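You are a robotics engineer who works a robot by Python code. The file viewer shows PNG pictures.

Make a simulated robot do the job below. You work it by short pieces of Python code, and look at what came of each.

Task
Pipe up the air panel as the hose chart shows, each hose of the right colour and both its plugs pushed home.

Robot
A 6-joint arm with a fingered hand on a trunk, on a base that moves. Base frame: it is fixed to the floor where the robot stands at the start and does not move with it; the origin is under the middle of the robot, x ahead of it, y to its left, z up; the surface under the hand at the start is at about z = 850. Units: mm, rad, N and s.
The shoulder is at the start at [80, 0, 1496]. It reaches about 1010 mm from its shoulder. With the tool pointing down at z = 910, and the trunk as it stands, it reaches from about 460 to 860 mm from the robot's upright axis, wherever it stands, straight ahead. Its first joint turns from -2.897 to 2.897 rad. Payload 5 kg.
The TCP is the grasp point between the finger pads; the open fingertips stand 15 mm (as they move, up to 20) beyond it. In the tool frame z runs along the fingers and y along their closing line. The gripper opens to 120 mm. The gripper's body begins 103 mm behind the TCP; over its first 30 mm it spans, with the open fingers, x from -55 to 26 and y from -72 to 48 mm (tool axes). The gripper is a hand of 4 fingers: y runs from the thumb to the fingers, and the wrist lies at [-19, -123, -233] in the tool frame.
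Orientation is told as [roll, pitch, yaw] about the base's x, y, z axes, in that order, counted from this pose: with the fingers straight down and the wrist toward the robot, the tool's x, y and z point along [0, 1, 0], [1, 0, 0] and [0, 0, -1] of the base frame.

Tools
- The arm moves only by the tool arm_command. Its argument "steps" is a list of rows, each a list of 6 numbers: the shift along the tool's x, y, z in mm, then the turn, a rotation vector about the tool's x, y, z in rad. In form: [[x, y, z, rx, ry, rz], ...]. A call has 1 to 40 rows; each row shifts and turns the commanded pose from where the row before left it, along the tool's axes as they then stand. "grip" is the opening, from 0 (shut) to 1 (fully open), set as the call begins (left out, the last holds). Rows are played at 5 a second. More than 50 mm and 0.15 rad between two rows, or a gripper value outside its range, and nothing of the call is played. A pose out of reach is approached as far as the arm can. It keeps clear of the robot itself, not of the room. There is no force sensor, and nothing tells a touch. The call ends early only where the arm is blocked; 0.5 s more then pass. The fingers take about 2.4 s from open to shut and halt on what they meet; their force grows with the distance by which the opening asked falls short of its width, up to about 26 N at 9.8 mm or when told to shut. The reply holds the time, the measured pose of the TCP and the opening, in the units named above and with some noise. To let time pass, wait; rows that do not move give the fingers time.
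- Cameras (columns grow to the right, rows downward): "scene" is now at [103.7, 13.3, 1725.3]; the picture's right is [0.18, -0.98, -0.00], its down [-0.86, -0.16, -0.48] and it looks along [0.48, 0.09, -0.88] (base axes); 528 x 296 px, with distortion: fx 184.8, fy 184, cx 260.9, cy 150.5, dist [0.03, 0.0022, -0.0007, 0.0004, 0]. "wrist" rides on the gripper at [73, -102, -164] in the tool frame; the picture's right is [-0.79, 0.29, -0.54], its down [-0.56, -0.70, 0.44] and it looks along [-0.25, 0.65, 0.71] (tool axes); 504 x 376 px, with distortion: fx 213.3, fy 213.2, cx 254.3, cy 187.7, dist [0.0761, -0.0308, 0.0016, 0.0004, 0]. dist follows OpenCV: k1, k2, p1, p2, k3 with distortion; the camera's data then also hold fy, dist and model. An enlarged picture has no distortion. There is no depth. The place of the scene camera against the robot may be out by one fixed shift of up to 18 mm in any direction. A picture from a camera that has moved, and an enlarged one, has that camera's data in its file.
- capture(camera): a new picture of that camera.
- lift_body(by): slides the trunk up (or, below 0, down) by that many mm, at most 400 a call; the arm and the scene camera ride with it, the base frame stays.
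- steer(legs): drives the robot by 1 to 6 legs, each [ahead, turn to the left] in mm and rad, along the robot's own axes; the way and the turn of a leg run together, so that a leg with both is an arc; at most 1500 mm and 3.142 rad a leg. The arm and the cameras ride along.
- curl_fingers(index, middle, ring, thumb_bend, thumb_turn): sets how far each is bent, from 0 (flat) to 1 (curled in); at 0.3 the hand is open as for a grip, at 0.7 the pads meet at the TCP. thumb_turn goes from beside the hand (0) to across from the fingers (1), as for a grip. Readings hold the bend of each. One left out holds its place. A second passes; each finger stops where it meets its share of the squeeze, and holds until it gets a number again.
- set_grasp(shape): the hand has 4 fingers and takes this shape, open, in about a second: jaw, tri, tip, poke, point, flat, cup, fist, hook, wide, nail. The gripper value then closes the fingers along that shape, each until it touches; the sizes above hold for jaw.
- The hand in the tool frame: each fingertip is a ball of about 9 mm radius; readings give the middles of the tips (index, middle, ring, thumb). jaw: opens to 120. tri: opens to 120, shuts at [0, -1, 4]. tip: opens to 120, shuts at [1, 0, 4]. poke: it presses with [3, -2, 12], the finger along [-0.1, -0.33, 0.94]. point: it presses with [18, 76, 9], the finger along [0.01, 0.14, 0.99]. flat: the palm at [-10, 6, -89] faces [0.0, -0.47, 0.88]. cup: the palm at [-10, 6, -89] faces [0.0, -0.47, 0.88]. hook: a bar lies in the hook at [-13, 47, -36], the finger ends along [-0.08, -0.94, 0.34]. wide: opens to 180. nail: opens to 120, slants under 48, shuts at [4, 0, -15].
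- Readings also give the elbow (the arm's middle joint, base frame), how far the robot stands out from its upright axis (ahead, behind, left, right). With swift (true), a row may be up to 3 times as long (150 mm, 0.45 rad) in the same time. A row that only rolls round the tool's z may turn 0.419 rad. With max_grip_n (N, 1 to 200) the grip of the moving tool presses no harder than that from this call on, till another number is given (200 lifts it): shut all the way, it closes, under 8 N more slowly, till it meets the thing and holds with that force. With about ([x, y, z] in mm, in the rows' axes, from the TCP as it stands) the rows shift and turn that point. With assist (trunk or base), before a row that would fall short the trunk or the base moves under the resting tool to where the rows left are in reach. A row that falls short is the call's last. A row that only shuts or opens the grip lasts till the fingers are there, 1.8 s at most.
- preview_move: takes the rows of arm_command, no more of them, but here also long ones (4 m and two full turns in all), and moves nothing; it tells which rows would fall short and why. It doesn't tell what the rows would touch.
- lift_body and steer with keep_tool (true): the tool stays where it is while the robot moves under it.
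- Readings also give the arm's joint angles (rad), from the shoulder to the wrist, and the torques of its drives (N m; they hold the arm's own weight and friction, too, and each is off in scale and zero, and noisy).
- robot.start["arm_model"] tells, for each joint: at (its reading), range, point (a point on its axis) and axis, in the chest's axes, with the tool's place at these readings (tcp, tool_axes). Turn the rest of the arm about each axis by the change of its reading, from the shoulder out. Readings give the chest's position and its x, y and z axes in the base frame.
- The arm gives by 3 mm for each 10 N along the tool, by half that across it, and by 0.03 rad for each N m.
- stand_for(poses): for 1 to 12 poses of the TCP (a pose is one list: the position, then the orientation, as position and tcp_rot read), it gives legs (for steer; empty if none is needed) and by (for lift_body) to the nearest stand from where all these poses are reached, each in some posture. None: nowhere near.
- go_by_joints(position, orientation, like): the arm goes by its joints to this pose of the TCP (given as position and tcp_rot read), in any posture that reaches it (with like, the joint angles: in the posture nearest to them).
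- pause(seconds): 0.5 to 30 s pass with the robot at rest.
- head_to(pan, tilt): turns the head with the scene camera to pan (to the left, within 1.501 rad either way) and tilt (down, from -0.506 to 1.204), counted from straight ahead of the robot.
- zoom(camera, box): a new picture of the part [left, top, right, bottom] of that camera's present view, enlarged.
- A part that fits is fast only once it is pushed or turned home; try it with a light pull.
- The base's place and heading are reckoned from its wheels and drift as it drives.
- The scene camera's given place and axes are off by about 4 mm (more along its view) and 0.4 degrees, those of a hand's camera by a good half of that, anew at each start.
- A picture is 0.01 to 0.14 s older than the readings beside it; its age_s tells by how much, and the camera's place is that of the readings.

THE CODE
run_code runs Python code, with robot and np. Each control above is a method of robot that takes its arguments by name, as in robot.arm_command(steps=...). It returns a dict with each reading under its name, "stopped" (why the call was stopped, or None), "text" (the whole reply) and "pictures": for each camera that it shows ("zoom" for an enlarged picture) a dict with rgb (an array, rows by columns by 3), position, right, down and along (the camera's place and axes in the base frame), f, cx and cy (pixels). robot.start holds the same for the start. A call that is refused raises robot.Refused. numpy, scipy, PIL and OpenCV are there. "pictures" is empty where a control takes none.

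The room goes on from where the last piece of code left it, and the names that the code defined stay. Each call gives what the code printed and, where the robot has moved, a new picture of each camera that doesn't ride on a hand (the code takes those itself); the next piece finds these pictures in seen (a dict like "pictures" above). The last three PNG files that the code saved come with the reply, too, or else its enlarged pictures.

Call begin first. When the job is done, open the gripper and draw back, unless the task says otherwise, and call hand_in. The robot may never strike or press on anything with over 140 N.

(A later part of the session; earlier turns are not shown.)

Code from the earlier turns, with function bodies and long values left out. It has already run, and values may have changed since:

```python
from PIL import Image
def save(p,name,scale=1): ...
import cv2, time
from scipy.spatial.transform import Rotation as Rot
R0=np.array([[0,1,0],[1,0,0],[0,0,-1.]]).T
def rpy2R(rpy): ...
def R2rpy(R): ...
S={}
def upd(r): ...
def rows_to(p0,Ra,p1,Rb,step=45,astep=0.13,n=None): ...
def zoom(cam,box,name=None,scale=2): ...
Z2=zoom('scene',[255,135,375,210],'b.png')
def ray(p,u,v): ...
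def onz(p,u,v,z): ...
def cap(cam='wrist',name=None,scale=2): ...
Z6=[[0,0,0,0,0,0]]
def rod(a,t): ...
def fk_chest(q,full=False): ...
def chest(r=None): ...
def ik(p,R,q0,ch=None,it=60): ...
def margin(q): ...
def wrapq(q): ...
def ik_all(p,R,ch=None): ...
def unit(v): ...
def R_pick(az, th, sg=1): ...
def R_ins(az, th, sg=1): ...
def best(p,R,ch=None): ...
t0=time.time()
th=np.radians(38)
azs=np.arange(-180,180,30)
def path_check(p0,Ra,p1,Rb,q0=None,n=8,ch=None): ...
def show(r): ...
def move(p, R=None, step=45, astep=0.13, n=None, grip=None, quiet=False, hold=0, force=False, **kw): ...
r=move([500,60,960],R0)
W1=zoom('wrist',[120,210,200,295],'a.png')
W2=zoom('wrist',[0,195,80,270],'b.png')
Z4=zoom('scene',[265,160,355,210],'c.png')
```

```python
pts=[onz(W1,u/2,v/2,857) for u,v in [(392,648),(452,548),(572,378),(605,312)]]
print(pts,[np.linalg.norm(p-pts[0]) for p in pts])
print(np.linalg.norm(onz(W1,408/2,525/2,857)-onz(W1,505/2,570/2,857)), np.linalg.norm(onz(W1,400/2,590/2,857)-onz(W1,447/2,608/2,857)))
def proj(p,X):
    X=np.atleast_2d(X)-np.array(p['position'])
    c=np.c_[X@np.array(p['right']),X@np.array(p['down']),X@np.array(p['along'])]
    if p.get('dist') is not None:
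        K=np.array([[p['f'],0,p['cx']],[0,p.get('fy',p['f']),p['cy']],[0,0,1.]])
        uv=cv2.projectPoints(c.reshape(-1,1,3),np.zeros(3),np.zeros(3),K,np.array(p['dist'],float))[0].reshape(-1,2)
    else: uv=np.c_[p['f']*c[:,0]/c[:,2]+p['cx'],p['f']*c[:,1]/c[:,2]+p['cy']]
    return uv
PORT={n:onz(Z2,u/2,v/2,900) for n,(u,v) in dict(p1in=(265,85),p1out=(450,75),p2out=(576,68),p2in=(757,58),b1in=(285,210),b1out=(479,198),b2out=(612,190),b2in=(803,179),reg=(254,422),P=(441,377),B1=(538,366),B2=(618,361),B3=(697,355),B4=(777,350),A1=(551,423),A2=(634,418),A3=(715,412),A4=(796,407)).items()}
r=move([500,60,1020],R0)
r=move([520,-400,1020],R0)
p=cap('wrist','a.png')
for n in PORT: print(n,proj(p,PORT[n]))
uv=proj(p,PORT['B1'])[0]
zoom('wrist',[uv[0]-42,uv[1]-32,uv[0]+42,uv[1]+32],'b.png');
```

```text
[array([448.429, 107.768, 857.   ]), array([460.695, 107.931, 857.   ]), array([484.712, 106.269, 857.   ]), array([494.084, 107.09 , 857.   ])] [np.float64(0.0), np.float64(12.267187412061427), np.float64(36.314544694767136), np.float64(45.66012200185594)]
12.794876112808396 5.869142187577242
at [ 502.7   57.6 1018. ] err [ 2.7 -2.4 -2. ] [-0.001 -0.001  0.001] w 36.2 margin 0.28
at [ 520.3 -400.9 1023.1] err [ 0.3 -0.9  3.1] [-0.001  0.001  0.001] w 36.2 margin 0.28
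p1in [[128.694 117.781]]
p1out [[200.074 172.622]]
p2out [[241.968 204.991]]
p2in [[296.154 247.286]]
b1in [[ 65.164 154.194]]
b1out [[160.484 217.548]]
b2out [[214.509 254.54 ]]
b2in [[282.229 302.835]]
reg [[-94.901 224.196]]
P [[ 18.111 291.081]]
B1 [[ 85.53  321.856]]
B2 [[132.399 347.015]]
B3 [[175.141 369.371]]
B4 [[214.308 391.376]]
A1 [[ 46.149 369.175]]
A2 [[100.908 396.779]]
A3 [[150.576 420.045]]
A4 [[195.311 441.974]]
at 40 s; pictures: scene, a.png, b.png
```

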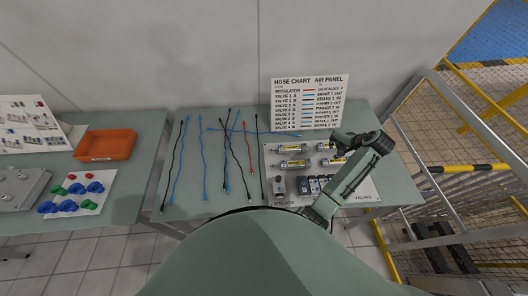

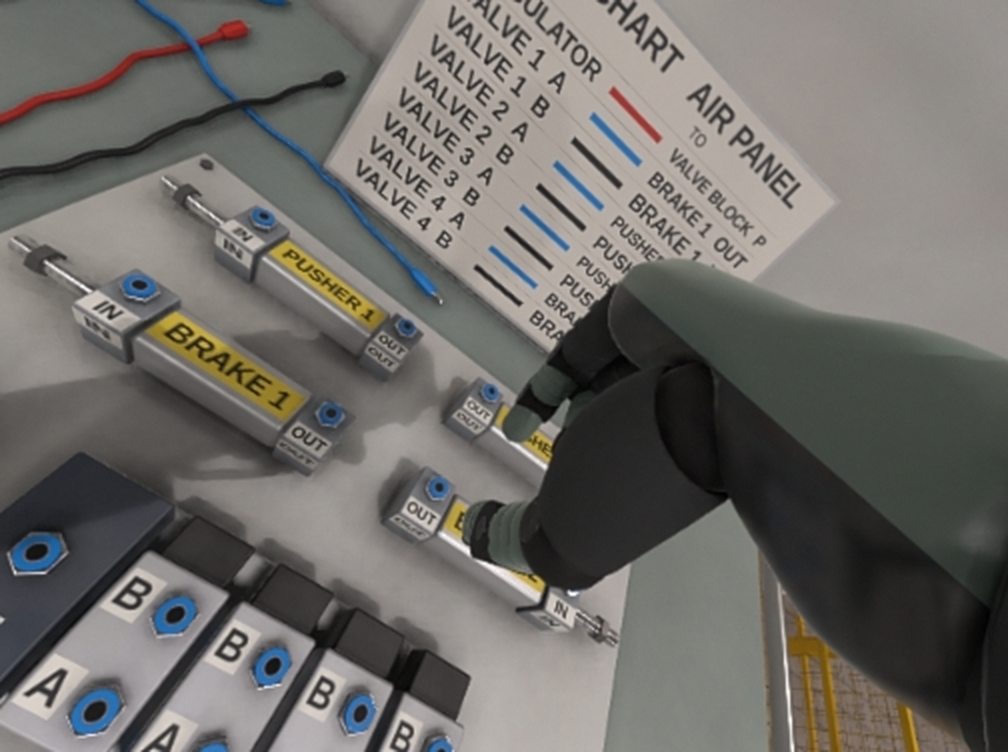

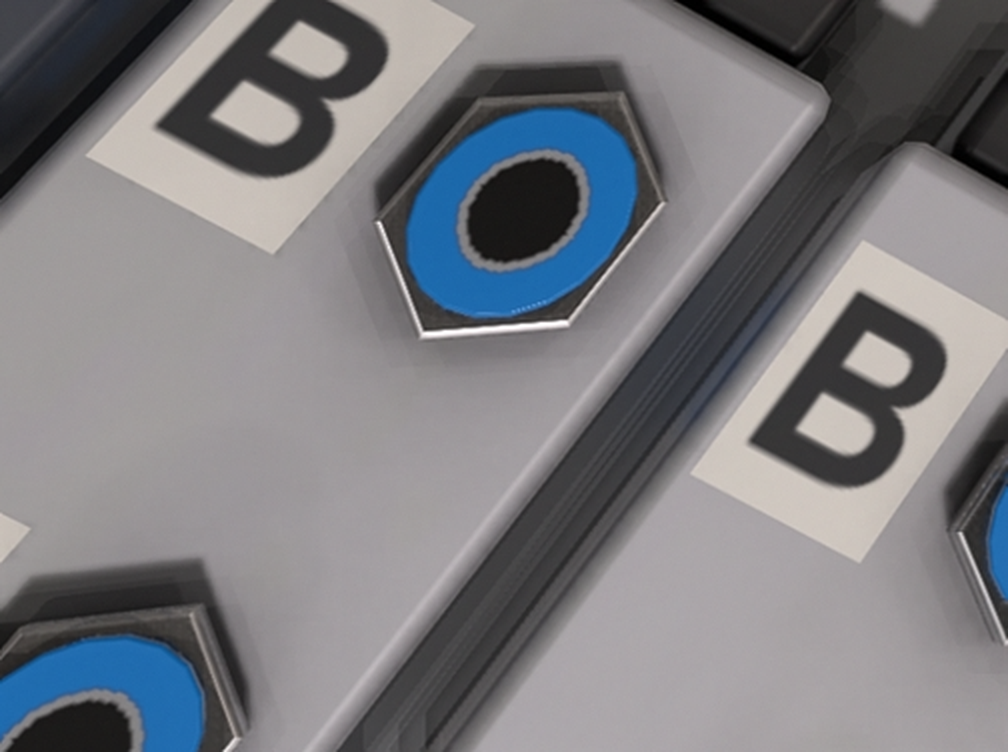

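```python
def fit_circle(P):
    A=np.c_[2*P[:,0],2*P[:,1],np.ones(len(P))]; b=(P[:,:2]**2).sum(1)
    s=np.linalg.lstsq(A,b,rcond=None)[0]; r=np.sqrt(s[2]+s[0]**2+s[1]**2)
    return s[:2],r,np.std(np.linalg.norm(P[:,:2]-s[:2],axis=1))
def onz_many(p,uv,z):
    d=np.outer((uv[:,0]-p['cx'])/p['f'],p['right'])+np.outer((uv[:,1]-p['cy'])/p['f'],p['down'])+np.array(p['along'])
    o=np.array(p['position']); return o+d*((z-o[2])/d[:,2])[:,None]
def bluemask(rgb):
    a=rgb.astype(float); return ((a[...,2]-a[...,0])>0.42*a[...,2]+0)&(a[...,2]>60)
def rings(p,z):
    m=bluemask(p['rgb']).astype(np.uint8)
    cs,h=cv2.findContours(m,cv2.RETR_CCOMP,cv2.CHAIN_APPROX_NONE); out=[]
    if h is None: return out
    for i,c in enumerate(cs):
        if h[0][i][3]>=0 and len(c)>16:
            ci,ri,ei=fit_circle(onz_many(p,c[:,0,:].astype(float),z))
            co,ro,eo=fit_circle(onz_many(p,cs[h[0][i][3]][:,0,:].astype(float),z))
            if 3<ri<6.5 and ei<0.4:
                good=eo<0.35 and np.linalg.norm(ci-co)<0.6
                c0=(ci+co)/2 if good else ci
                out.append(dict(X=np.r_[c0,z],ri=ri,ro=ro,good=good,ei=ei,eo=eo))
    return out
OBS=[];VIEWS=[]
def survey(cam='wrist',names=None,tol=16):
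    p=cap(cam); H,Wd=p['rgb'].shape[:2]; vid=len(VIEWS); VIEWS.append((cam,p)); got=[]
    for n in (names or PORT):
        if (PORT[n]-p['position'])@p['along']<30: continue
        uv=proj(p,PORT[n])[0]
        if not(12<uv[0]<Wd-12 and 12<uv[1]<H-12): continue
        hw,hh=(Wd/12,H/12)
        cx=np.clip(uv[0],hw,Wd-hw-1);cy=np.clip(uv[1],hh,H-hh-1)
        z=zoom(cam,[cx-hw,cy-hh,cx+hw,cy+hh])
        rs=[x for x in rings(z,PORT[n][2]) if np.linalg.norm(x['X']-PORT[n])<tol]
        if len(rs)==1 and rs[0]['good']:
            X=rs[0]['X']-z['position']; c=np.array([X@z['right'],X@z['down'],X@z['along']])
            OBS.append(dict(v=vid,cam=cam,n=n,xy=c[:2]/c[2],o=np.array(z['position']),Rc=np.c_[z['right'],z['down'],z['along']],ro=rs[0]['ro'],ri=rs[0]['ri'])); got.append(n)
    print(cam,vid,got)
t0=time.time()
survey(tol=22); print(time.time()-t0)
for o in OBS:
    d=o['Rc']@np.r_[o['xy'],1]; print(o['n'],o['o']+d*(900-o['o'][2])/d[2]-PORT[o['n']],o['ri'],o['ro'])
```

```text
wrist 0 ['P', 'B1', 'B2']
8.065855741500854
P [9.294 8.558 0.   ] 4.406429231623348 7.687382766243003
B1 [9.954 6.383 0.   ] 4.417655495241063 7.549189431840222
B2 [10.434  3.513  0.   ] 4.431733690216703 7.578664024003091
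at 40 s; pictures: 058_zoom.png, 059_zoom.png, 060_zoom.png
```

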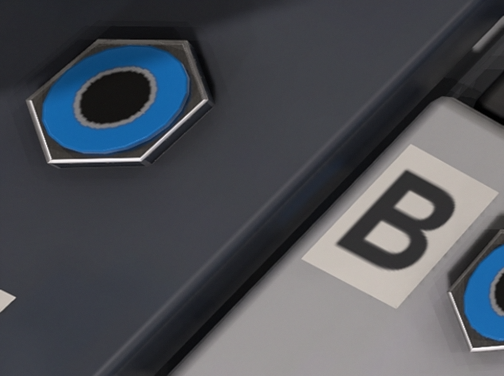

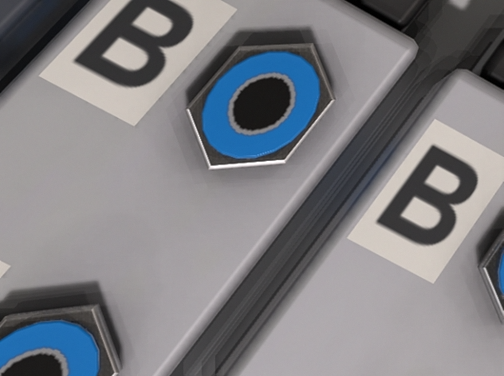

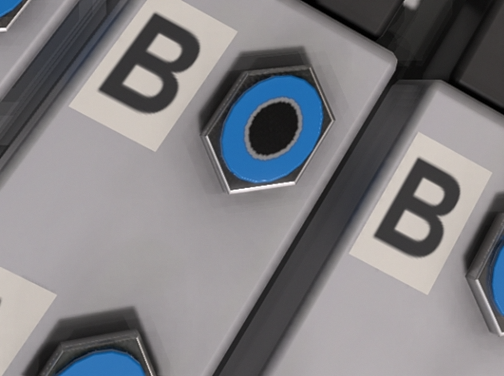

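```python
p=cap('wrist')
for n in ['p1in','p1out','b1in','b1out','b2out','B3']:
    uv=proj(p,PORT[n])[0]
    z=zoom('wrist',[uv[0]-42,min(uv[1]-32,310),uv[0]+42,min(uv[1]+32,374)],'a.png' if n=='b1in' else None)
    print(n,[(x['X']-PORT[n],round(x['ri'],2),round(x['ro'],2),round(x['ei'],2),round(x['eo'],2)) for x in rings(z,900)])
```

```text
p1in [(array([19.46 ,  8.675,  0.   ]), np.float64(4.39), np.float64(8.06), np.float64(0.1), np.float64(0.52))]
p1out [(array([21.308,  4.485,  0.   ]), np.float64(4.45), np.float64(7.84), np.float64(0.11), np.float64(0.45))]
b1in [(array([15.873,  8.164,  0.   ]), np.float64(4.34), np.float64(7.92), np.float64(0.08), np.float64(0.4))]
b1out [(array([16.835,  3.483,  0.   ]), np.float64(4.37), np.float64(7.6), np.float64(0.08), np.float64(0.3))]
b2out [(array([17.624, -0.028,  0.   ]), np.float64(4.37), np.float64(7.66), np.float64(0.08), np.float64(0.32))]
B3 [(array([10.259,  0.554,  0.   ]), np.float64(4.45), np.float64(7.61), np.float64(0.06), np.float64(0.12))]
at 40 s; pictures: a.png
```

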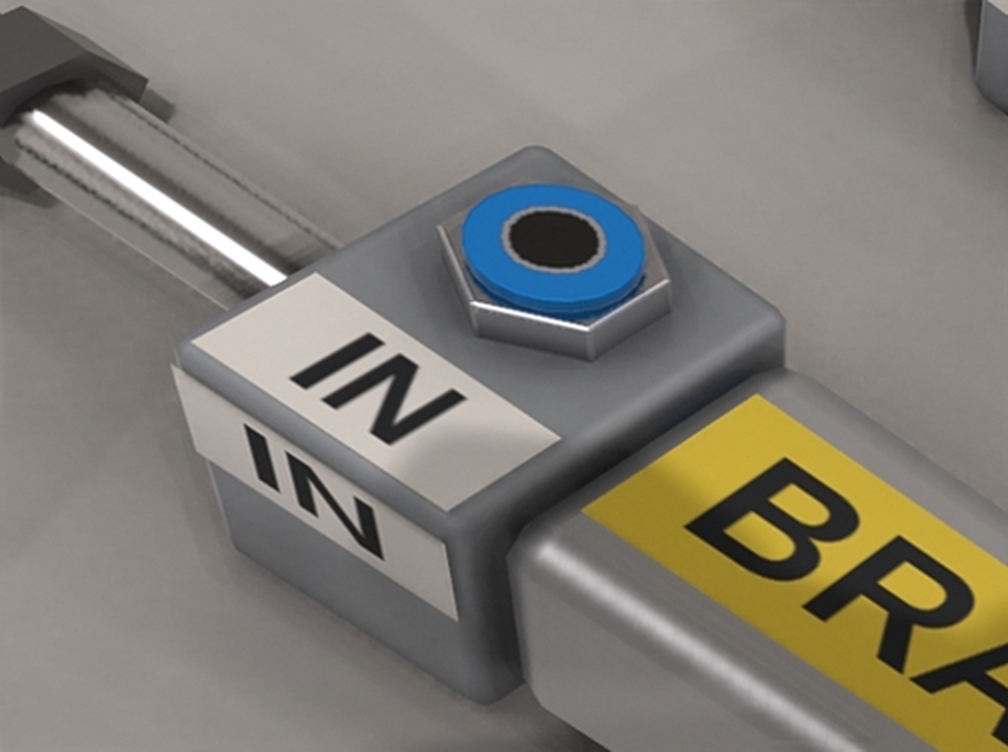

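```python
def rings(p,z):
    m=bluemask(p['rgb']).astype(np.uint8)
    cs,h=cv2.findContours(m,cv2.RETR_CCOMP,cv2.CHAIN_APPROX_NONE); out=[]
    if h is None: return out
    for i,c in enumerate(cs):
        if h[0][i][3]>=0 and len(c)>16:
            ci,ri,ei=fit_circle(onz_many(p,c[:,0,:].astype(float),z))
            if 3.3<ri<6.2 and ei<0.4:
                out.append(dict(X=np.r_[ci,z],ri=ri,ro=0,good=True,ei=ei,eo=0))
    return out
OBS.clear();VIEWS.clear()
for n in PORT: PORT[n]=PORT[n]+np.array([10 if len(n)<4 else 14,3,0])
survey(tol=17)
def Ryaw(a): return Rot.from_euler('z',a).as_matrix()
r=move([480,-460,1050],Ryaw(-0.5)@R0); survey(tol=20)
r=move([470,-330,1060],R_ins(np.radians(-90),np.radians(60))); cap('wrist','a.png'); survey(tol=20)
```

```text
wrist 0 ['p1in', 'p1out', 'p2out', 'b1in', 'b1out', 'b2out', 'P', 'B1', 'B2', 'B3', 'A1']
at [ 481.6 -458.1 1050.6] err [1.6 1.9 0.6] [ 0.007 -0.005 -0.003] w 36.2 margin 0.43
wrist 1 ['p1out', 'p2out', 'p2in', 'b1out', 'b2out', 'b2in', 'B1', 'B2', 'B3', 'B4', 'A3', 'A4']
at [ 470.3 -330.  1060. ] err [0.3 0.  0. ] [ 0.001 -0.002 -0.001] w 36.2 margin 0.38
wrist 2 ['p1in', 'p1out', 'p2out', 'p2in', 'b1in', 'b1out', 'b2out', 'P', 'B1', 'B2', 'B3', 'B4', 'A1', 'A2', 'A3', 'A4']
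at 43 s; pictures: scene, a.png
```

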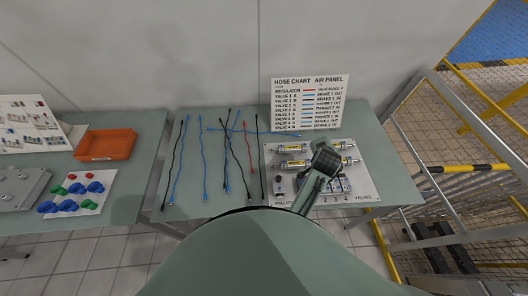

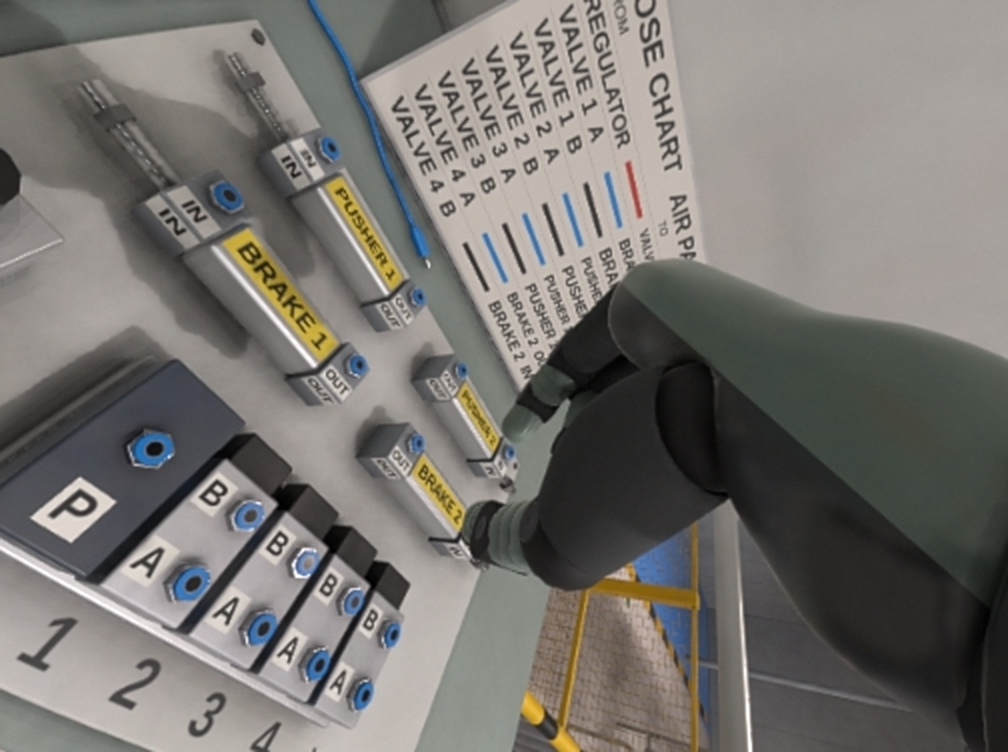

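```python
r=move([470,-190,1050],R_ins(np.radians(-90),np.radians(55))); survey(tol=20)
r=move([480,-200,1030],R0); survey(tol=20)
r=move([560,-330,1050],Ryaw(0.5)@R0); survey(tol=20)
r=move([600,-480,1060],R_ins(np.radians(-45),np.radians(55))); survey(tol=20); cap('wrist','a.png')
```

```text
at [ 469.4 -194.  1051.6] err [-0.6 -4.   1.6] [ 0.002 -0.007 -0.006] w 36.2 margin 0.23
wrist 3 ['p1in', 'p1out', 'p2out', 'b1in', 'b1out', 'b2in', 'reg', 'P', 'B1', 'B2', 'A1', 'A2']
at [ 480.2 -202.3 1029.4] err [ 0.2 -2.3 -0.6] [ 0.004 -0.002 -0.005] w 36.2 margin 0.23
wrist 4 ['p1in', 'p2in', 'b1in', 'b2in', 'reg', 'P', 'B1', 'B2']
at [ 563.9 -330.7 1049.4] err [ 3.9 -0.7 -0.6] [ 0.003 -0.003  0.004] w 36.2 margin 0.21
wrist 5 ['p1in', 'p1out', 'p2in', 'b1in', 'b1out', 'b2out', 'P', 'B1']
at [ 601.8 -480.5 1059.7] err [ 1.8 -0.5 -0.3] [-0.001 -0.001 -0.001] w 36.2 margin 0.24
wrist 6 ['p1in', 'p1out', 'p2out', 'p2in', 'b1out', 'b2out', 'b2in']
at 49 s; pictures: scene, a.png
```

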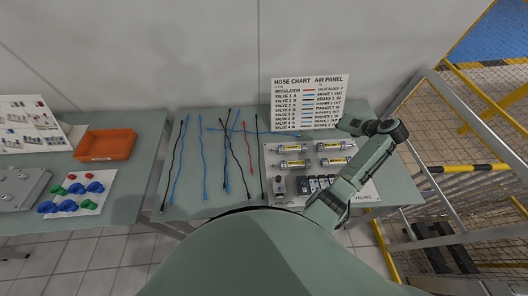

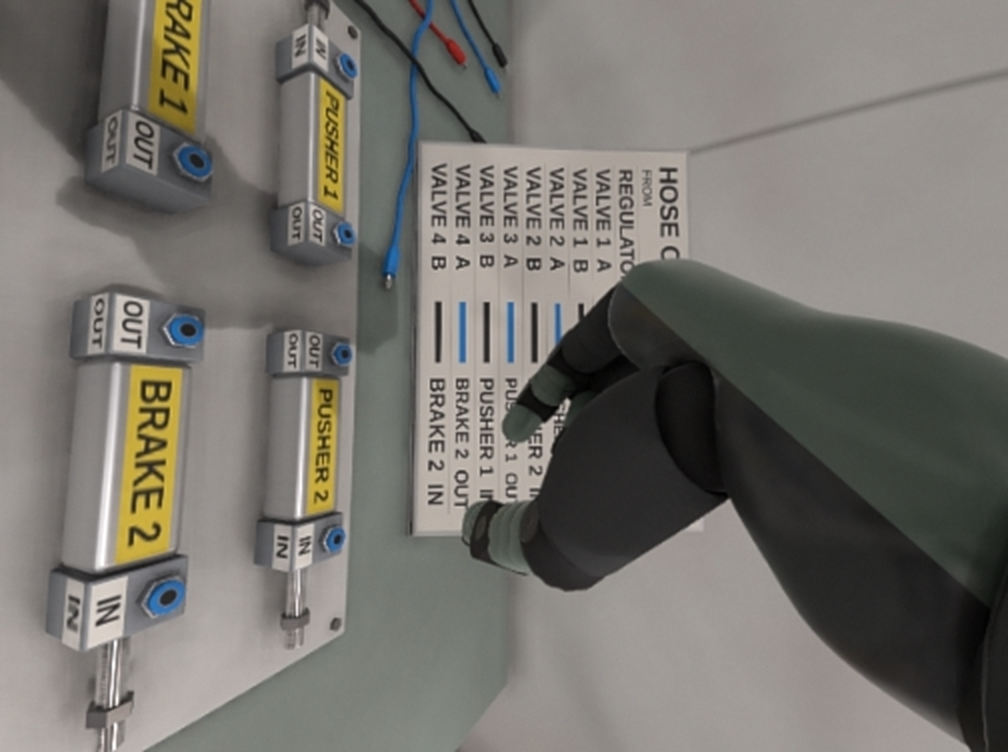

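```python
r=move([480,-430,1050],R_ins(np.radians(-125),np.radians(55))); survey(tol=20)
r=move([560,-330,1010],R_ins(np.radians(-90),np.radians(42))); survey(tol=20); cap('wrist','a.png')
survey('scene',tol=20)
from scipy.optimize import least_squares
names=list(PORT)
def ba(obs,verbose=True):
    vids=sorted({o['v'] for o in obs})
    def res(x):
        out=[]
        for o in obs:
            c=x[0:6] if o['cam']=='wrist' else x[6:12]
            k=12+3*names.index(o['n']); X=x[k:k+3]
            j=12+3*len(names)+6*vids.index(o['v']); e=x[j:j+6]
            Rc=o['Rc']@Rot.from_rotvec((c[3:]+e[3:])/1000).as_matrix(); oo=o['o']+o['Rc']@(c[:3]+e[:3])
            v=Rc.T@(X-oo); out+=list((v[:2]/v[2]-o['xy'])*(1200/0.7))
        out+=list(x[0:3]/3)+list(x[3:6]/5)+list(x[6:9]/12)+list(x[9:12]/8)
        e=x[12+3*len(names):].reshape(-1,6); out+=list((e/np.array([.4,.4,.4,1,1,1])).ravel())
        return np.array(out)
    x0=np.r_[np.zeros(12),np.concatenate([PORT[n] for n in names]),np.zeros(6*len(vids))]
    s=least_squares(res,x0,loss='soft_l1')
    x=s.x; rr=res(x)[:2*len(obs)]*0.7
    cov=np.linalg.inv(s.jac.T@s.jac); sd=np.sqrt(np.diag(cov))
    if verbose:
        print('rms px',np.sqrt((rr**2).mean()),np.abs(rr).max()); print('wrist',x[:6],sd[:6]); print('scene',x[6:12],sd[6:12])
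        print(x[12+3*len(names):].reshape(-1,6))
        for i,n in enumerate(names): print(n,x[12+3*i:15+3*i],sd[12+3*i:15+3*i])
    return x
XB=ba(OBS)
```

```text
at [ 480.3 -430.4 1050.7] err [ 0.3 -0.4  0.7] [-0.    -0.002 -0.004] w 36.2 margin 0.61
wrist 7 ['p1out', 'p2out', 'p2in', 'b1out', 'b2in', 'B2', 'B3', 'B4', 'A3', 'A4']
at [ 562.4 -332.7 1009.9] err [ 2.4 -2.7 -0.1] [-0.002  0.001 -0.004] w 36.2 margin 0.67
wrist 8 ['p1in', 'p1out', 'p2out', 'b1in', 'b1out', 'b2out', 'b2in']
scene 9 ['p1in', 'p2in', 'b1out', 'b2out', 'b2in', 'P', 'B1', 'B2', 'B3', 'B4', 'A1', 'A2', 'A3', 'A4']
rms px 0.22083841874549404 0.7827011864263675
wrist [-0.47  -0.993 -1.481 -1.664 -2.232 -1.503] [0.636 0.634 0.686 1.54  1.34  1.69 ]
scene [-6.934 -6.932 -7.504  3.979 -1.474 -8.105] [2.918 3.47  2.482 3.556 3.114 2.52 ]
[[ 0.082  0.17   0.844 -0.616  0.217  1.287]
 [-0.335 -0.239 -0.217  0.019  0.291  1.835]
 [-0.032  0.189 -0.563 -1.659  1.43  -1.852]
 [-0.101 -0.111  0.105 -0.207  1.789  0.089]
 [-0.227  0.05  -0.676  3.365 -3.831 -7.366]
 [ 0.373  0.234  0.23   0.039  0.033 -0.015]
 [-0.47  -0.329  0.015  0.861 -0.784 -0.172]
 [ 0.244 -0.352  0.588  1.561 -0.077 -0.808]
 [ 0.529  0.289 -0.189 -7.445 -0.826  1.761]
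 [-0.007 -0.007 -0.007  0.056 -0.023 -0.089]]
p1in [ 663.649 -196.727  906.974] [0.706 0.54  0.848]
p1out [ 654.928 -326.039  906.763] [0.669 0.485 0.804]
p2out [ 648.912 -415.794  906.688] [0.709 0.528 0.83 ]
p2in [ 640.105 -545.562  906.444] [0.872 0.757 0.957]
b1in [ 564.117 -189.854  906.985] [0.631 0.502 0.795]
b1out [ 555.34  -319.169  906.707] [0.586 0.458 0.748]
b2out [ 549.256 -408.875  906.432] [0.609 0.494 0.798]
b2in [ 540.401 -538.845  906.125] [0.715 0.732 0.942]
reg [ 419.651 -140.004  914.929] [0.708 0.604 0.882]
P [ 432.396 -258.698  914.966] [0.625 0.509 0.704]
B1 [ 431.241 -318.622  914.819] [0.615 0.496 0.7  ]
B2 [ 427.84  -368.427  914.671] [0.619 0.505 0.724]
B3 [ 424.382 -418.285  914.407] [0.636 0.541 0.795]
B4 [ 420.963 -468.145  914.319] [0.666 0.63  0.861]
A1 [ 394.418 -316.05   914.92 ] [0.641 0.533 0.702]
A2 [ 390.928 -365.73   914.888] [0.65  0.702 0.881]
A3 [ 387.533 -415.745  914.384] [0.667 0.569 0.797]
A4 [ 384.096 -465.554  914.34 ] [0.696 0.639 0.861]
at 53 s; pictures: scene, a.png
```

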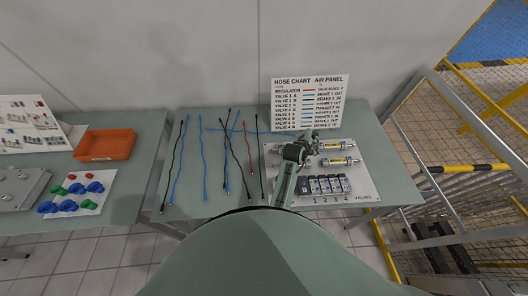

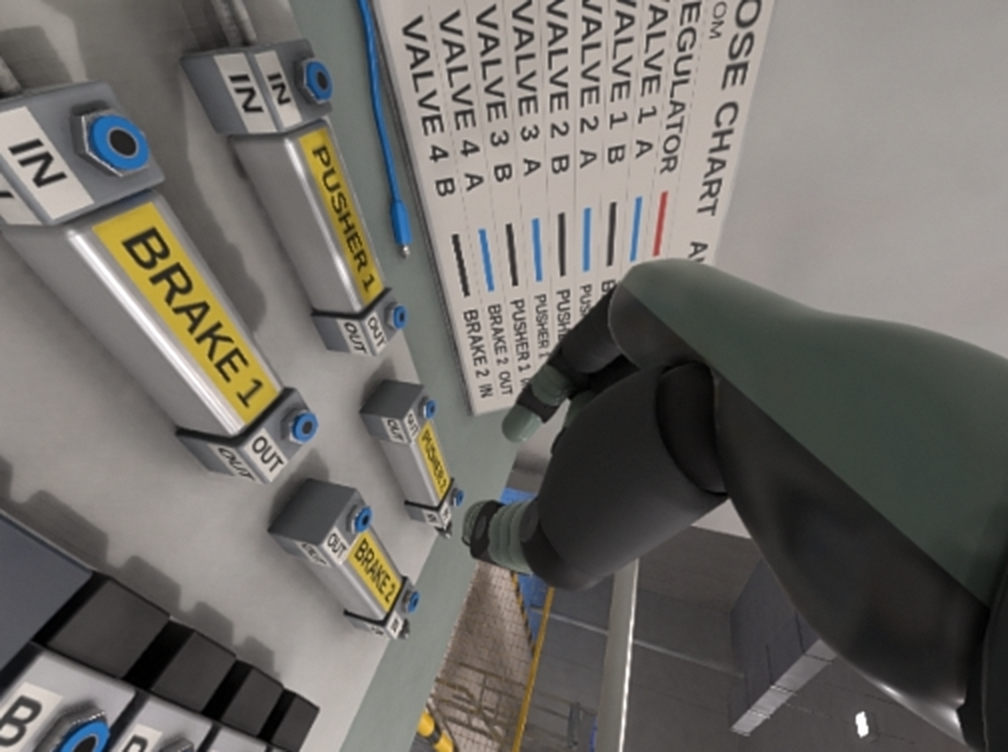

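```python
for i,n in enumerate(names): PORT[n]=XB[12+3*i:15+3*i].copy()
CAL={'wrist':XB[:6].copy(),'scene':XB[6:12].copy()}
def corr(p,cam):
    c=CAL[cam]; Rc=np.c_[p['right'],p['down'],p['along']]; q=dict(p)
    q['position']=np.array(p['position'])+Rc@c[:3]; Rn=Rc@Rot.from_rotvec(c[3:]/1000).as_matrix()
    q['right'],q['down'],q['along']=Rn.T; q['cam']=cam; return q
def zoom(cam,box,name=None,scale=2):
    p=corr(robot.zoom(camera=cam,box=[float(b) for b in box])['pictures']['zoom'],cam)
    if name: save(p,name,scale)
    return p
def cap(cam='wrist',name=None,scale=2):
    p=corr(robot.capture(camera=cam)['pictures'][cam],cam)
    if name: save(p,name,scale)
    return p
def zat(cam,X,mag=6,name=None,scale=2,full=None):
    p=full or cap(cam); H,Wd=p['rgb'].shape[:2]; uv=proj(p,X)[0]
    hw,hh=Wd/2/mag,H/2/mag
    cx=np.clip(uv[0],hw,Wd-hw-1);cy=np.clip(uv[1],hh,H-hh-1)
    return zoom(cam,[cx-hw,cy-hh,cx+hw,cy+hh],name,scale)
P1=np.array([640,-150,1220.])
y=unit(P1-np.array([109,-12,1730]))
for a in range(0,360,30):
    z=unit(np.cross(y,[0,0,1])); z=Rot.from_rotvec(y*np.radians(a)).apply(z); R=np.c_[np.cross(y,z),y,z]
    print(a,z,best(P1,R),path_check(S['pc'],S['Rc'],P1,R)[0])
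```

```text
0 [-0.252 -0.968  0.   ] 0.27526418164294864 0.2751296706768236
30 [-0.547 -0.753 -0.366] -0.03710883790990849 -0.03734633342497595
60 [-0.696 -0.336 -0.634] -0.24599836551368348 -0.24629468955482192
90 [-0.659  0.171 -0.732] -0.32787819543744057 -0.3281764261547111
120 [-0.445  0.632 -0.634] -0.2642062854889087 -0.264408472973225
150 [-0.112  0.924 -0.366] -0.05975727105058759 -0.10526952881134255
180 [ 0.252  0.968 -0.   ] 0.2619381218720358 0.03996310840759043
210 [0.547 0.753 0.366] 0.698206987534995 0.18360279951943115
240 [0.696 0.336 0.634] 0.6671907687233101 -2.0425244947339656
270 [ 0.659 -0.171  0.732] 0.4259942227306617 0.42599979176563263
300 [ 0.445 -0.632  0.634] 0.6873937139251933 0.6665119629120129
330 [ 0.112 -0.924  0.366] 0.6864010213634657 0.6615509484900453
at 53 s; pictures: none, as the robot has not moved
```

```python
r=move([560,-250,1120])
P1=np.array([560,-230,1240.])
y=unit(P1-np.array([109,-12,1730])); z=unit(np.cross(y,[0,0,1])); R=np.c_[np.cross(y,z),y,z]
r=move(P1,R,grip=0.12,hold=3)
def grid_tool(p,name,scale=2,y0=0):
    im=cv2.resize(np.ascontiguousarray(p['rgb']).astype(np.uint8),None,fx=scale,fy=scale,interpolation=cv2.INTER_CUBIC)
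    for x in range(-80,81,20):
        for z in range(-200,41,20):
            uv=(proj(p,S['p']+S['R']@np.array([x,y0,z]))[0]+.5)*scale
            cv2.circle(im,(int(uv[0]),int(uv[1])),4 if (x==0 and z==0) else 2,(255,0,0) if (x==0 or z==0) else (255,255,0),-1)
    Image.fromarray(im).save(name)
z=zat('scene',S['p']+S['R']@np.array([0,0,-70]),mag=3.5); grid_tool(z,'a.png')
```

```text
at [ 561.2 -252.6 1119.2] err [ 1.2 -2.6 -0.8] [ 0.002 -0.003 -0.002] w 36.2 margin 0.40
at [ 562.3 -232.5 1239.9] err [ 2.3 -2.5 -0.1] [ 0.004 -0.003 -0.004] w 15.0 margin 0.18
at 57 s; pictures: scene, a.png
```

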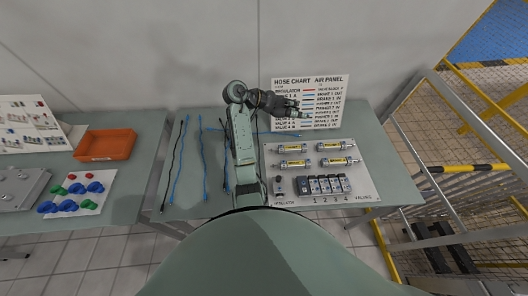

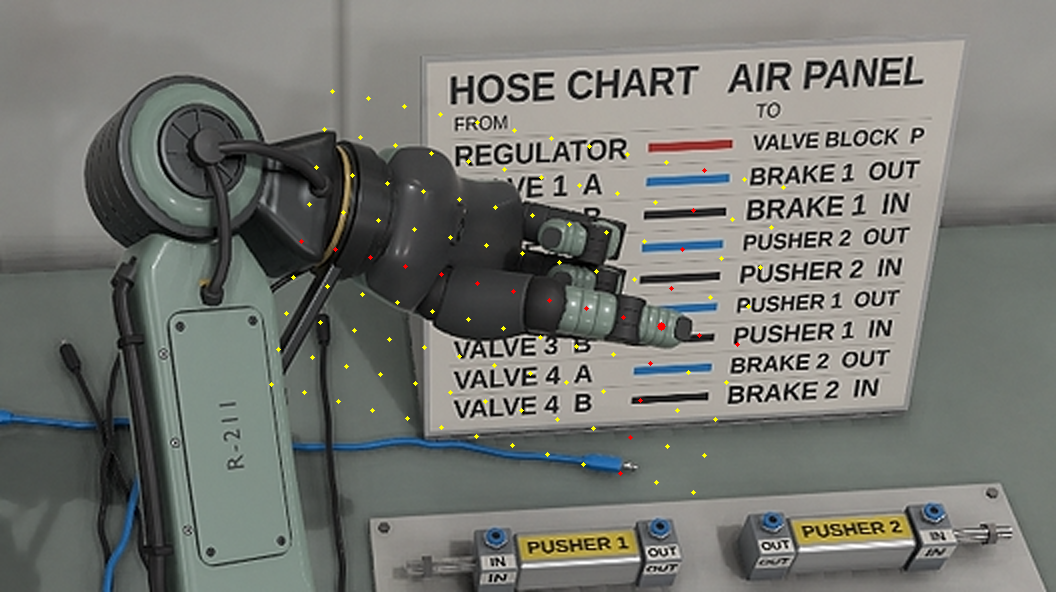

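```python
ZA=zoom('scene',[140,160,280,220],'a.png')
ZB=zoom('scene',[200,100,290,150],'b.png')
th=np.radians(40)
for dz in (60,0,-80,-160):
    ch=(np.array([0,0,1496.+dz]),np.eye(3))
    print('dz',dz)
    for n,(p,az) in dict(k1n=([425,405],175),b1n=([460,370],175),b2n=([450,213],184),b3n=([475,106],180),k3n=([420,5],195),rn=([555,-25],185),k4n=([410,-60],180)).items():
        s=ik_all(np.r_[p,860],R_pick(np.radians(az),th),ch)
        print('  ',n,[(q,round(margin(q),2)) for q in s[:2]])
```

```text
dz 60
   k1n []
   b1n []
   b2n []
   b3n []
   k3n []
   rn []
   k4n [(array([ 0.354,  0.602,  0.   ,  0.397,  0.41 , -1.823, -1.755]), np.float64(0.18)), (array([ 0.354,  0.603,  0.   ,  0.394, -2.731,  1.822,  1.386]), np.float64(0.13))]
dz 0
   k1n [(array([-0.494,  0.598,  0.   ,  0.615, -2.23 ,  1.449,  2.16 ]), np.float64(0.56)), (array([-0.494,  0.598,  0.   ,  0.616,  0.912, -1.449, -0.981]), np.float64(0.56))]
   b1n [(array([-0.412,  0.716,  0.   ,  0.385,  0.896, -1.438, -1.116]), np.float64(0.35)), (array([-0.412,  0.717,  0.   ,  0.383, -2.245,  1.438,  2.024]), np.float64(0.35))]
   b2n [(array([-0.185,  0.531,  0.   ,  0.735, -2.399,  1.81 ,  1.903]), np.float64(0.2)), (array([-0.185,  0.531,  0.   ,  0.736,  0.743, -1.81 , -1.239]), np.float64(0.2))]
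   b3n [(array([ 0.03 ,  0.567,  0.   ,  0.671, -2.479,  1.878,  1.774]), np.float64(0.13)), (array([ 0.03 ,  0.567,  0.   ,  0.672,  0.662, -1.879, -1.368]), np.float64(0.13))]
   k3n [(array([ 0.133,  0.463,  0.   ,  0.853, -2.706,  2.127,  1.49 ]), np.float64(-0.12)), (array([ 0.133,  0.463,  0.   ,  0.853,  0.435, -2.128, -1.651]), np.float64(-0.12))]
   rn []
   k4n [(array([ 0.354,  0.433,  0.   ,  0.903, -2.669,  2.128,  1.543]), np.float64(-0.12)), (array([ 0.354,  0.433,  0.   ,  0.903,  0.473, -2.128, -1.599]), np.float64(-0.12))]
dz -80
   k1n [(array([-0.494,  0.496,  0.   ,  1.041, -2.235,  1.649,  2.415]), np.float64(0.36)), (array([-0.494,  0.495,  0.   ,  1.042,  0.906, -1.649, -0.726]), np.float64(0.36))]
   b1n [(array([-0.412,  0.551,  0.   ,  0.947, -2.248,  1.688,  2.334]), np.float64(0.32)), (array([-0.412,  0.55 ,  0.   ,  0.948,  0.894, -1.689, -0.807]), np.float64(0.32))]
   b2n [(array([-0.185,  0.452,  0.   ,  1.112, -2.323,  2.023,  2.125]), np.float64(-0.02)), (array([-0.185,  0.452,  0.   ,  1.113,  0.819, -2.023, -1.016]), np.float64(-0.02))]
   b3n [(array([ 0.03 ,  0.476,  0.   ,  1.073, -2.387,  2.115,  1.996]), np.float64(-0.11)), (array([ 0.03 ,  0.476,  0.   ,  1.073,  0.755, -2.116, -1.146]), np.float64(-0.11))]
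   k3n [(array([ 0.133,  0.402,  0.   ,  1.192, -2.6  ,  2.374,  1.658]), np.float64(-0.37)), (array([ 0.133,  0.402,  0.   ,  1.193,  0.542, -2.374, -1.483]), np.float64(-0.37))]
   rn []
   k4n [(array([ 0.354,  0.379,  0.   ,  1.229, -2.558,  2.364,  1.718]), np.float64(-0.36)), (array([ 0.354,  0.378,  0.   ,  1.23 ,  0.583, -2.364, -1.424]), np.float64(-0.36))]
dz -160
   k1n [(array([-0.494,  0.489,  0.   ,  1.287, -2.206,  1.794,  2.608]), np.float64(0.21)), (array([-0.494,  0.489,  0.   ,  1.287,  0.935, -1.794, -0.534]), np.float64(0.21))]
   b1n [(array([-0.412,  0.535,  0.   ,  1.21 , -2.209,  1.84 ,  2.533]), np.float64(0.17)), (array([-0.412,  0.534,  0.   ,  1.21 ,  0.932, -1.84 , -0.609]), np.float64(0.17))]
   b2n [(array([-0.185,  0.452,  0.   ,  1.348, -2.218,  2.174,  2.333]), np.float64(-0.17)), (array([-0.185,  0.452,  0.   ,  1.348,  0.924, -2.175, -0.809]), np.float64(-0.17))]
   b3n [(array([ 0.03 ,  0.472,  0.   ,  1.314, -2.261,  2.278,  2.209]), np.float64(-0.27)), (array([ 0.03 ,  0.472,  0.   ,  1.314,  0.88 , -2.278, -0.933]), np.float64(-0.27))]
   k3n [(array([ 0.133,  0.408,  0.   ,  1.418, -2.429,  2.562,  1.876]), np.float64(-0.56)), (array([ 0.133,  0.408,  0.   ,  1.418,  0.713, -2.563, -1.266]), np.float64(-0.56))]
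   rn [(array([ 0.202,  0.834,  0.   ,  0.658, -2.565,  2.232,  1.706]), np.float64(-0.22)), (array([ 0.202,  0.834,  0.   ,  0.659,  0.577, -2.232, -1.435]), np.float64(-0.22))]
   k4n [(array([ 0.354,  0.387,  0.   ,  1.451, -2.383,  2.545,  1.943]), np.float64(-0.54)), (array([ 0.354,  0.387,  0.   ,  1.451,  0.758, -2.545, -1.198]), np.float64(-0.54))]
at 57 s; pictures: a.png, b.png
```

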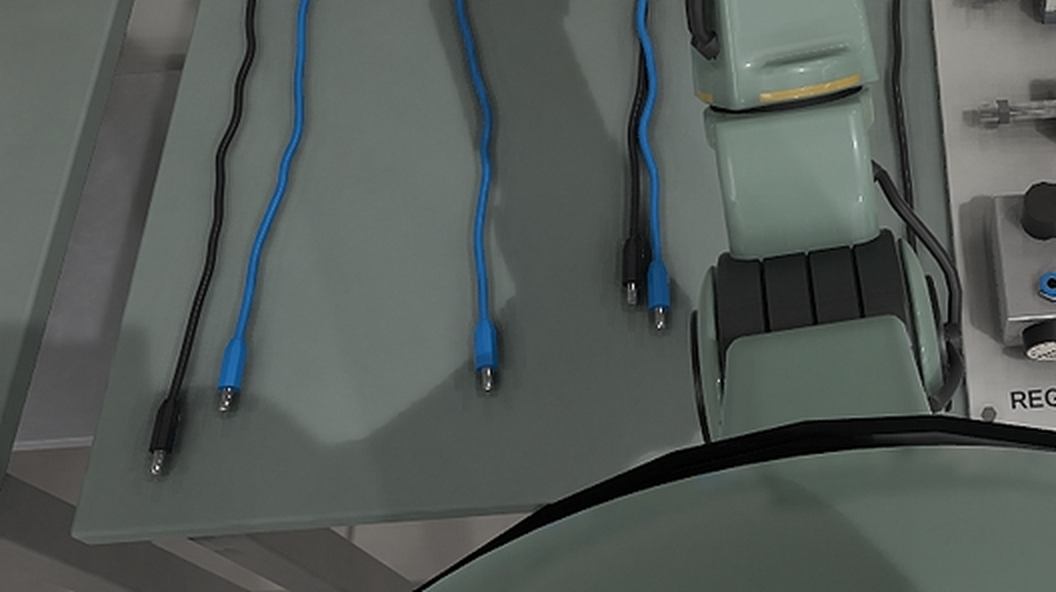

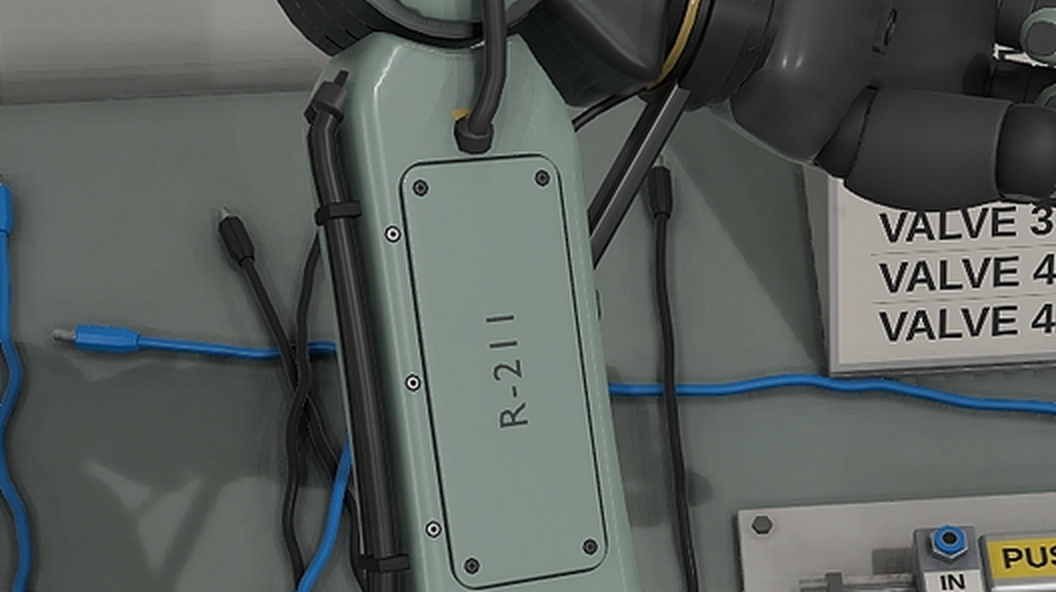

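```python
print(onz(ZA,487/2,390/2,856),onz(ZA,485/2,320/2,856))
r=move([540,-100,1130],R0,grip=0.3)
r=move([520,150,1080],R0)
Rp=R_pick(np.radians(184),np.radians(40))
print(path_check(S['pc'],S['Rc'],[455,218,980],Rp))
r=move([455,218,980],Rp)
Wa=zat('wrist',[445,218,856],5,'a.png'); cap('wrist','b.png')
print(r['text'])
```

```text
[421.116 218.422 856.   ] [467.783 220.689 856.   ]
Traceback (most recent call last):
  File "code19", line 3, in <module>
    r=move([540,-100,1130],R0,grip=0.3)
  File "code8", line 17, in move
    if m<0.01 and not force: raise RuntimeError('path margin %.2f q=%s'%(m,q))
                             ^^^^^^^^^^^^^^^^^^^^^^^^^^^^^^^^^^^^^^^^^^^^^^^^^
RuntimeError: path margin -0.13 q=[ 0.339  0.227  0.     2.298  0.213 -1.9   -0.205]
at 57 s; pictures: none, as the robot has not moved
```

```python
print(path_check(S['pc'],S['Rc'],[600,-50,1100],R0))
r=move([600,-50,1100],R0,grip=0.3)
r=move([580,200,1060],R0)
Rp=R_pick(np.radians(184),np.radians(40))
print(path_check(S['pc'],S['Rc'],[480,218,960],Rp))
for z in (960,920,880,860): print(z,ik_all([445,218,z],Rp))
```

```text
(np.float64(-0.0647574265319193), array([ 0.172,  0.259,  0.   ,  2.126,  0.104, -1.745, -0.119]))
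Traceback (most recent call last):
  File "code20", line 3, in <module>
    r=move([600,-50,1100],R0,grip=0.3)
  File "code8", line 17, in move
    if m<0.01 and not force: raise RuntimeError('path margin %.2f q=%s'%(m,q))
                             ^^^^^^^^^^^^^^^^^^^^^^^^^^^^^^^^^^^^^^^^^^^^^^^^^
RuntimeError: path margin -0.06 q=[ 0.172  0.259  0.     2.126  0.104 -1.745 -0.119]
at 57 s; pictures: none, as the robot has not moved
```

```python
HP=np.array([[0,20,4,9],[0,-20,4,9],[-42,35,-42,10],[-15,35,-35,10],[-50,40,-80,12],[15,40,-70,12],[10,-50,-50,14],[12,-55,-110,20],[-45,-20,-120,20],[-45,-70,-160,22],[73,-102,-164,28],[-19,-123,-233,45],[-19,-165,-289,55]],float)
def hand_pts(p,R): return p+HP[:,:3]@R.T
def low(p,R): 
    h=hand_pts(p,R)[:,2]-HP[:,3]; return h.min()
def fk(q,ch=None):
    cp,cR=ch or chest(); pp,RR=fk_chest(q); return cR@pp+cp,cR@RR
def qnow():
    q,ok=ik(S['pc'],S['Rc'],np.array(S['r']['joint angles'])); return q
def pick_q(p,R,q0=None,ch=None):
    q0=qnow() if q0 is None else q0
    s=[q for q in ik_all(p,R,ch) if margin(q)>0.015]
    if not s: return None
    return min(s,key=lambda q:np.abs(q-q0).sum())
def play(poses,grip=None,hold=0,step=45,astep=0.13,quiet=False,**kw):
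    rows=[];p0,Ra=S['pc'],S['Rc']
    for p,R in poses:
        rows+=rows_to(p0,Ra,p,R,step,astep); p0,Ra=p,R
    rows+=Z6*hold
    if grip is not None: kw['grip']=float(grip)
    for i in range(0,len(rows),40):
        r=upd(robot.arm_command(steps=rows[i:i+40],**kw))
        if r['stopped']: break
    S['pc']=np.array(p0).copy(); S['Rc']=Ra.copy()
    err=S['p']-p0; ea=Rot.from_matrix(S['R']@Ra.T).as_rotvec()
    if r['stopped'] or np.linalg.norm(err)>12:
        print('!!',r['text']); S['pc']=S['p'].copy(); S['Rc']=S['R'].copy()
    if not quiet: print('at',S['p'],'err',err,ea,'w',r['gripper_width'],'q',r['joint angles'])
    return r
def jpath(p,R,q1=None,step=35,astep=0.1,q0=None):
    q0=qnow() if q0 is None else q0
    q1=pick_q(p,R,q0) if q1 is None else q1
    if q1 is None: raise RuntimeError('no posture')
    N=200; poses=[]; last=fk(q0)
    for i in range(1,N+1):
        pp,RR=fk(q0+(q1-q0)*i/N)
        if i==N: poses.append((np.array(p,float),R))
        elif np.linalg.norm(pp-last[0])>step or Rot.from_matrix(last[1].T@RR).magnitude()>astep:
            poses.append((pp,RR)); last=(pp,RR)
    return poses,q1
def jmove(p,R,zmin=950,dry=False,step=35,astep=0.1,**kw):
    poses,q1=jpath(p,R,step=step,astep=astep)
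    lo=min(low(*x) for x in poses); P=np.array([x[0] for x in poses]); H=np.concatenate([hand_pts(*x) for x in poses])
    print('jpath n',len(poses),'low %.0f'%lo,'tcp box',P.min(0),P.max(0),'hand xmax %.0f'%H[:,0].max(),'q1',q1)
    if dry: return
    if lo<zmin: raise RuntimeError('too low')
    return play(poses,**kw)
r=jmove([560,200,1060],R0,grip=0.3)
Rp=R_pick(np.radians(184),np.radians(40))
for z in (960,920,880,860): print(z,ik_all([445,218,z],Rp))
```

```text
jpath n 17 low 1047 tcp box [ 560.    -212.419 1060.   ] [ 610.321  200.    1222.873] hand xmax 673 q1 [-0.469  0.192  0.     2.079 -0.277 -1.674  0.356]
at [ 559.4  200.3 1060.7] err [-0.6  0.3  0.7] [-0.    -0.001 -0.002] w 35.7 q [-0.468, 0.194, 0.0, 2.082, -0.278, -1.677, 0.353]
960 [array([-0.197,  0.435,  0.   ,  1.198, -2.293,  2.061,  2.191]), array([-0.197,  0.435,  0.   ,  1.199,  0.849, -2.061, -0.951])]
920 [array([-0.197,  0.449,  0.   ,  1.058, -2.338,  1.975,  2.088]), array([-0.197,  0.449,  0.   ,  1.058,  0.804, -1.975, -1.054])]
880 [array([-0.197,  0.484,  0.   ,  0.88 , -2.375,  1.873,  1.98 ]), array([-0.197,  0.484,  0.   ,  0.88 ,  0.767, -1.873, -1.162])]
860 [array([-0.197,  0.514,  0.   ,  0.765, -2.391,  1.812,  1.92 ]), array([-0.197,  0.514,  0.   ,  0.766,  0.75 , -1.812, -1.222])]
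at 61 s; pictures: scene
```

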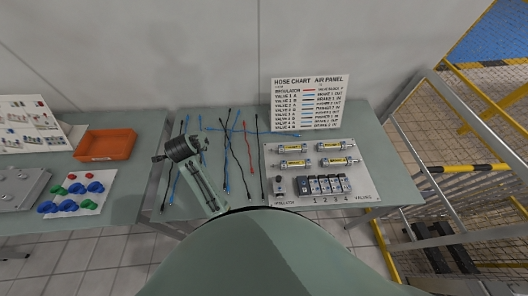

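```python
r=jmove([480,170,980],R0,zmin=930)
Wa=zat('wrist',[445,219,856],5,'a.png')
r=jmove([445,219,915],Rp,zmin=890)
Wb=zat('wrist',[445,219,856],4,'b.png'); cap('wrist','c.png',1.5);
```

```text
jpath n 4 low 967 tcp box [480. 170. 980.] [ 537.983  192.26  1033.581] hand xmax 578 q1 [-0.498 -0.101  0.     2.162 -0.293 -1.48   0.437]
at [481.7 172.8 979.7] err [ 1.7  2.8 -0.3] [ 0.005 -0.003 -0.001] w 35.6 q [-0.501, -0.096, 0.0, 2.154, -0.293, -1.475, 0.443]
jpath n 19 low 857 tcp box [440.228 175.445 878.348] [477.281 219.    960.965] hand xmax 656 q1 [-0.199  0.454  0.     1.036  0.799 -1.961 -1.066]
Traceback (most recent call last):
  File "code22", line 4, in <module>
    r=jmove([445,219,915],Rp,zmin=890)
  File "code21", line 46, in jmove
    if lo<zmin: raise RuntimeError('too low')
                ^^^^^^^^^^^^^^^^^^^^^^^^^^^^^
RuntimeError: too low
at 62 s; pictures: scene, a.png
```

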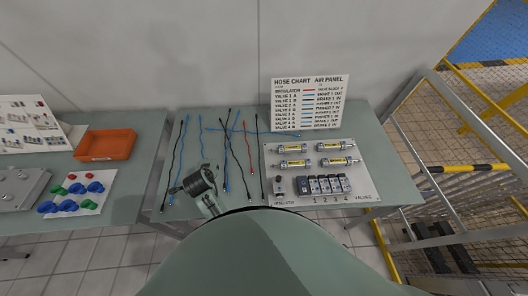

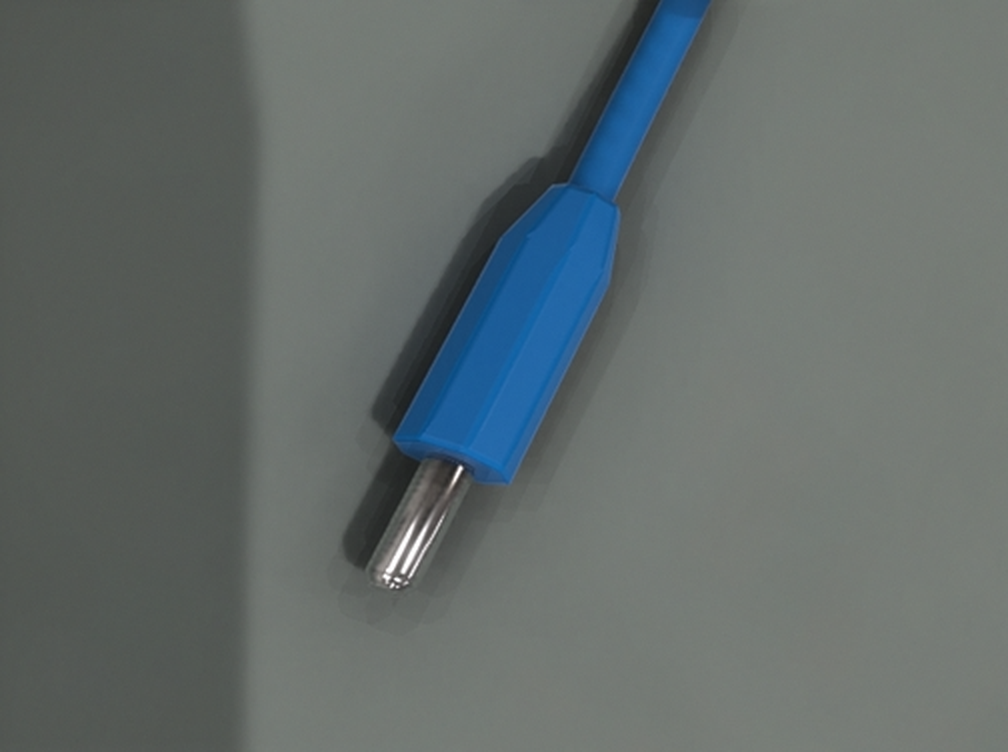

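```python
def chk(poses,q0=None):
    q=qnow() if q0 is None else q0; m=9; p0,Ra=fk(q)
    for p,R in poses:
        n=int(max(1,np.linalg.norm(p-p0)//40,Rot.from_matrix(Ra.T@R).magnitude()//0.15))
        mm,q=path_check(p0,Ra,p,R,q,n); m=min(m,mm); p0,Ra=p,R
        if mm==-9: break
    return m,q
def jmove(p,R,zmin=None,dry=False,step=35,astep=0.1,q1=None,**kw):
    poses,q1=jpath(p,R,q1=q1,step=step,astep=astep)
    l0,l1=low(S['pc'],S['Rc']),low(np.array(p,float),R)
    fl=min(l0,l1) if zmin is None else zmin
    poses=[(pp+np.array([0,0,max(0,fl-low(pp,RR))]),RR) for pp,RR in poses[:-1]]+[poses[-1]]
    m,q=chk(poses)
    P=np.array([x[0] for x in poses]); H=np.concatenate([hand_pts(*x) for x in poses])
    print('jpath n',len(poses),'low %.0f'%min(low(*x) for x in poses),'tcp box',P.min(0).round(),P.max(0).round(),'hand xmax %.0f'%H[:,0].max(),'margin %.2f'%m)
    if dry: return poses
    if m<0.01: raise RuntimeError('margin')
    return play(poses,**kw)
r=jmove([445,219,915],Rp)
Wb=zat('wrist',[445,219,856],4,'b.png'); cap('wrist','c.png',1.5);
```

```text
jpath n 19 low 903 tcp box [440. 175. 915.] [477. 219. 961.] hand xmax 656 margin 0.05
at [449.5 218.5 915.6] err [ 4.5 -0.5  0.6] [ 0.004 -0.005 -0.001] w 35.6 q [-0.194, 0.461, 0.0, 1.026, 0.799, -1.96, -1.072]
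at 66 s; pictures: scene, b.png, c.png
```

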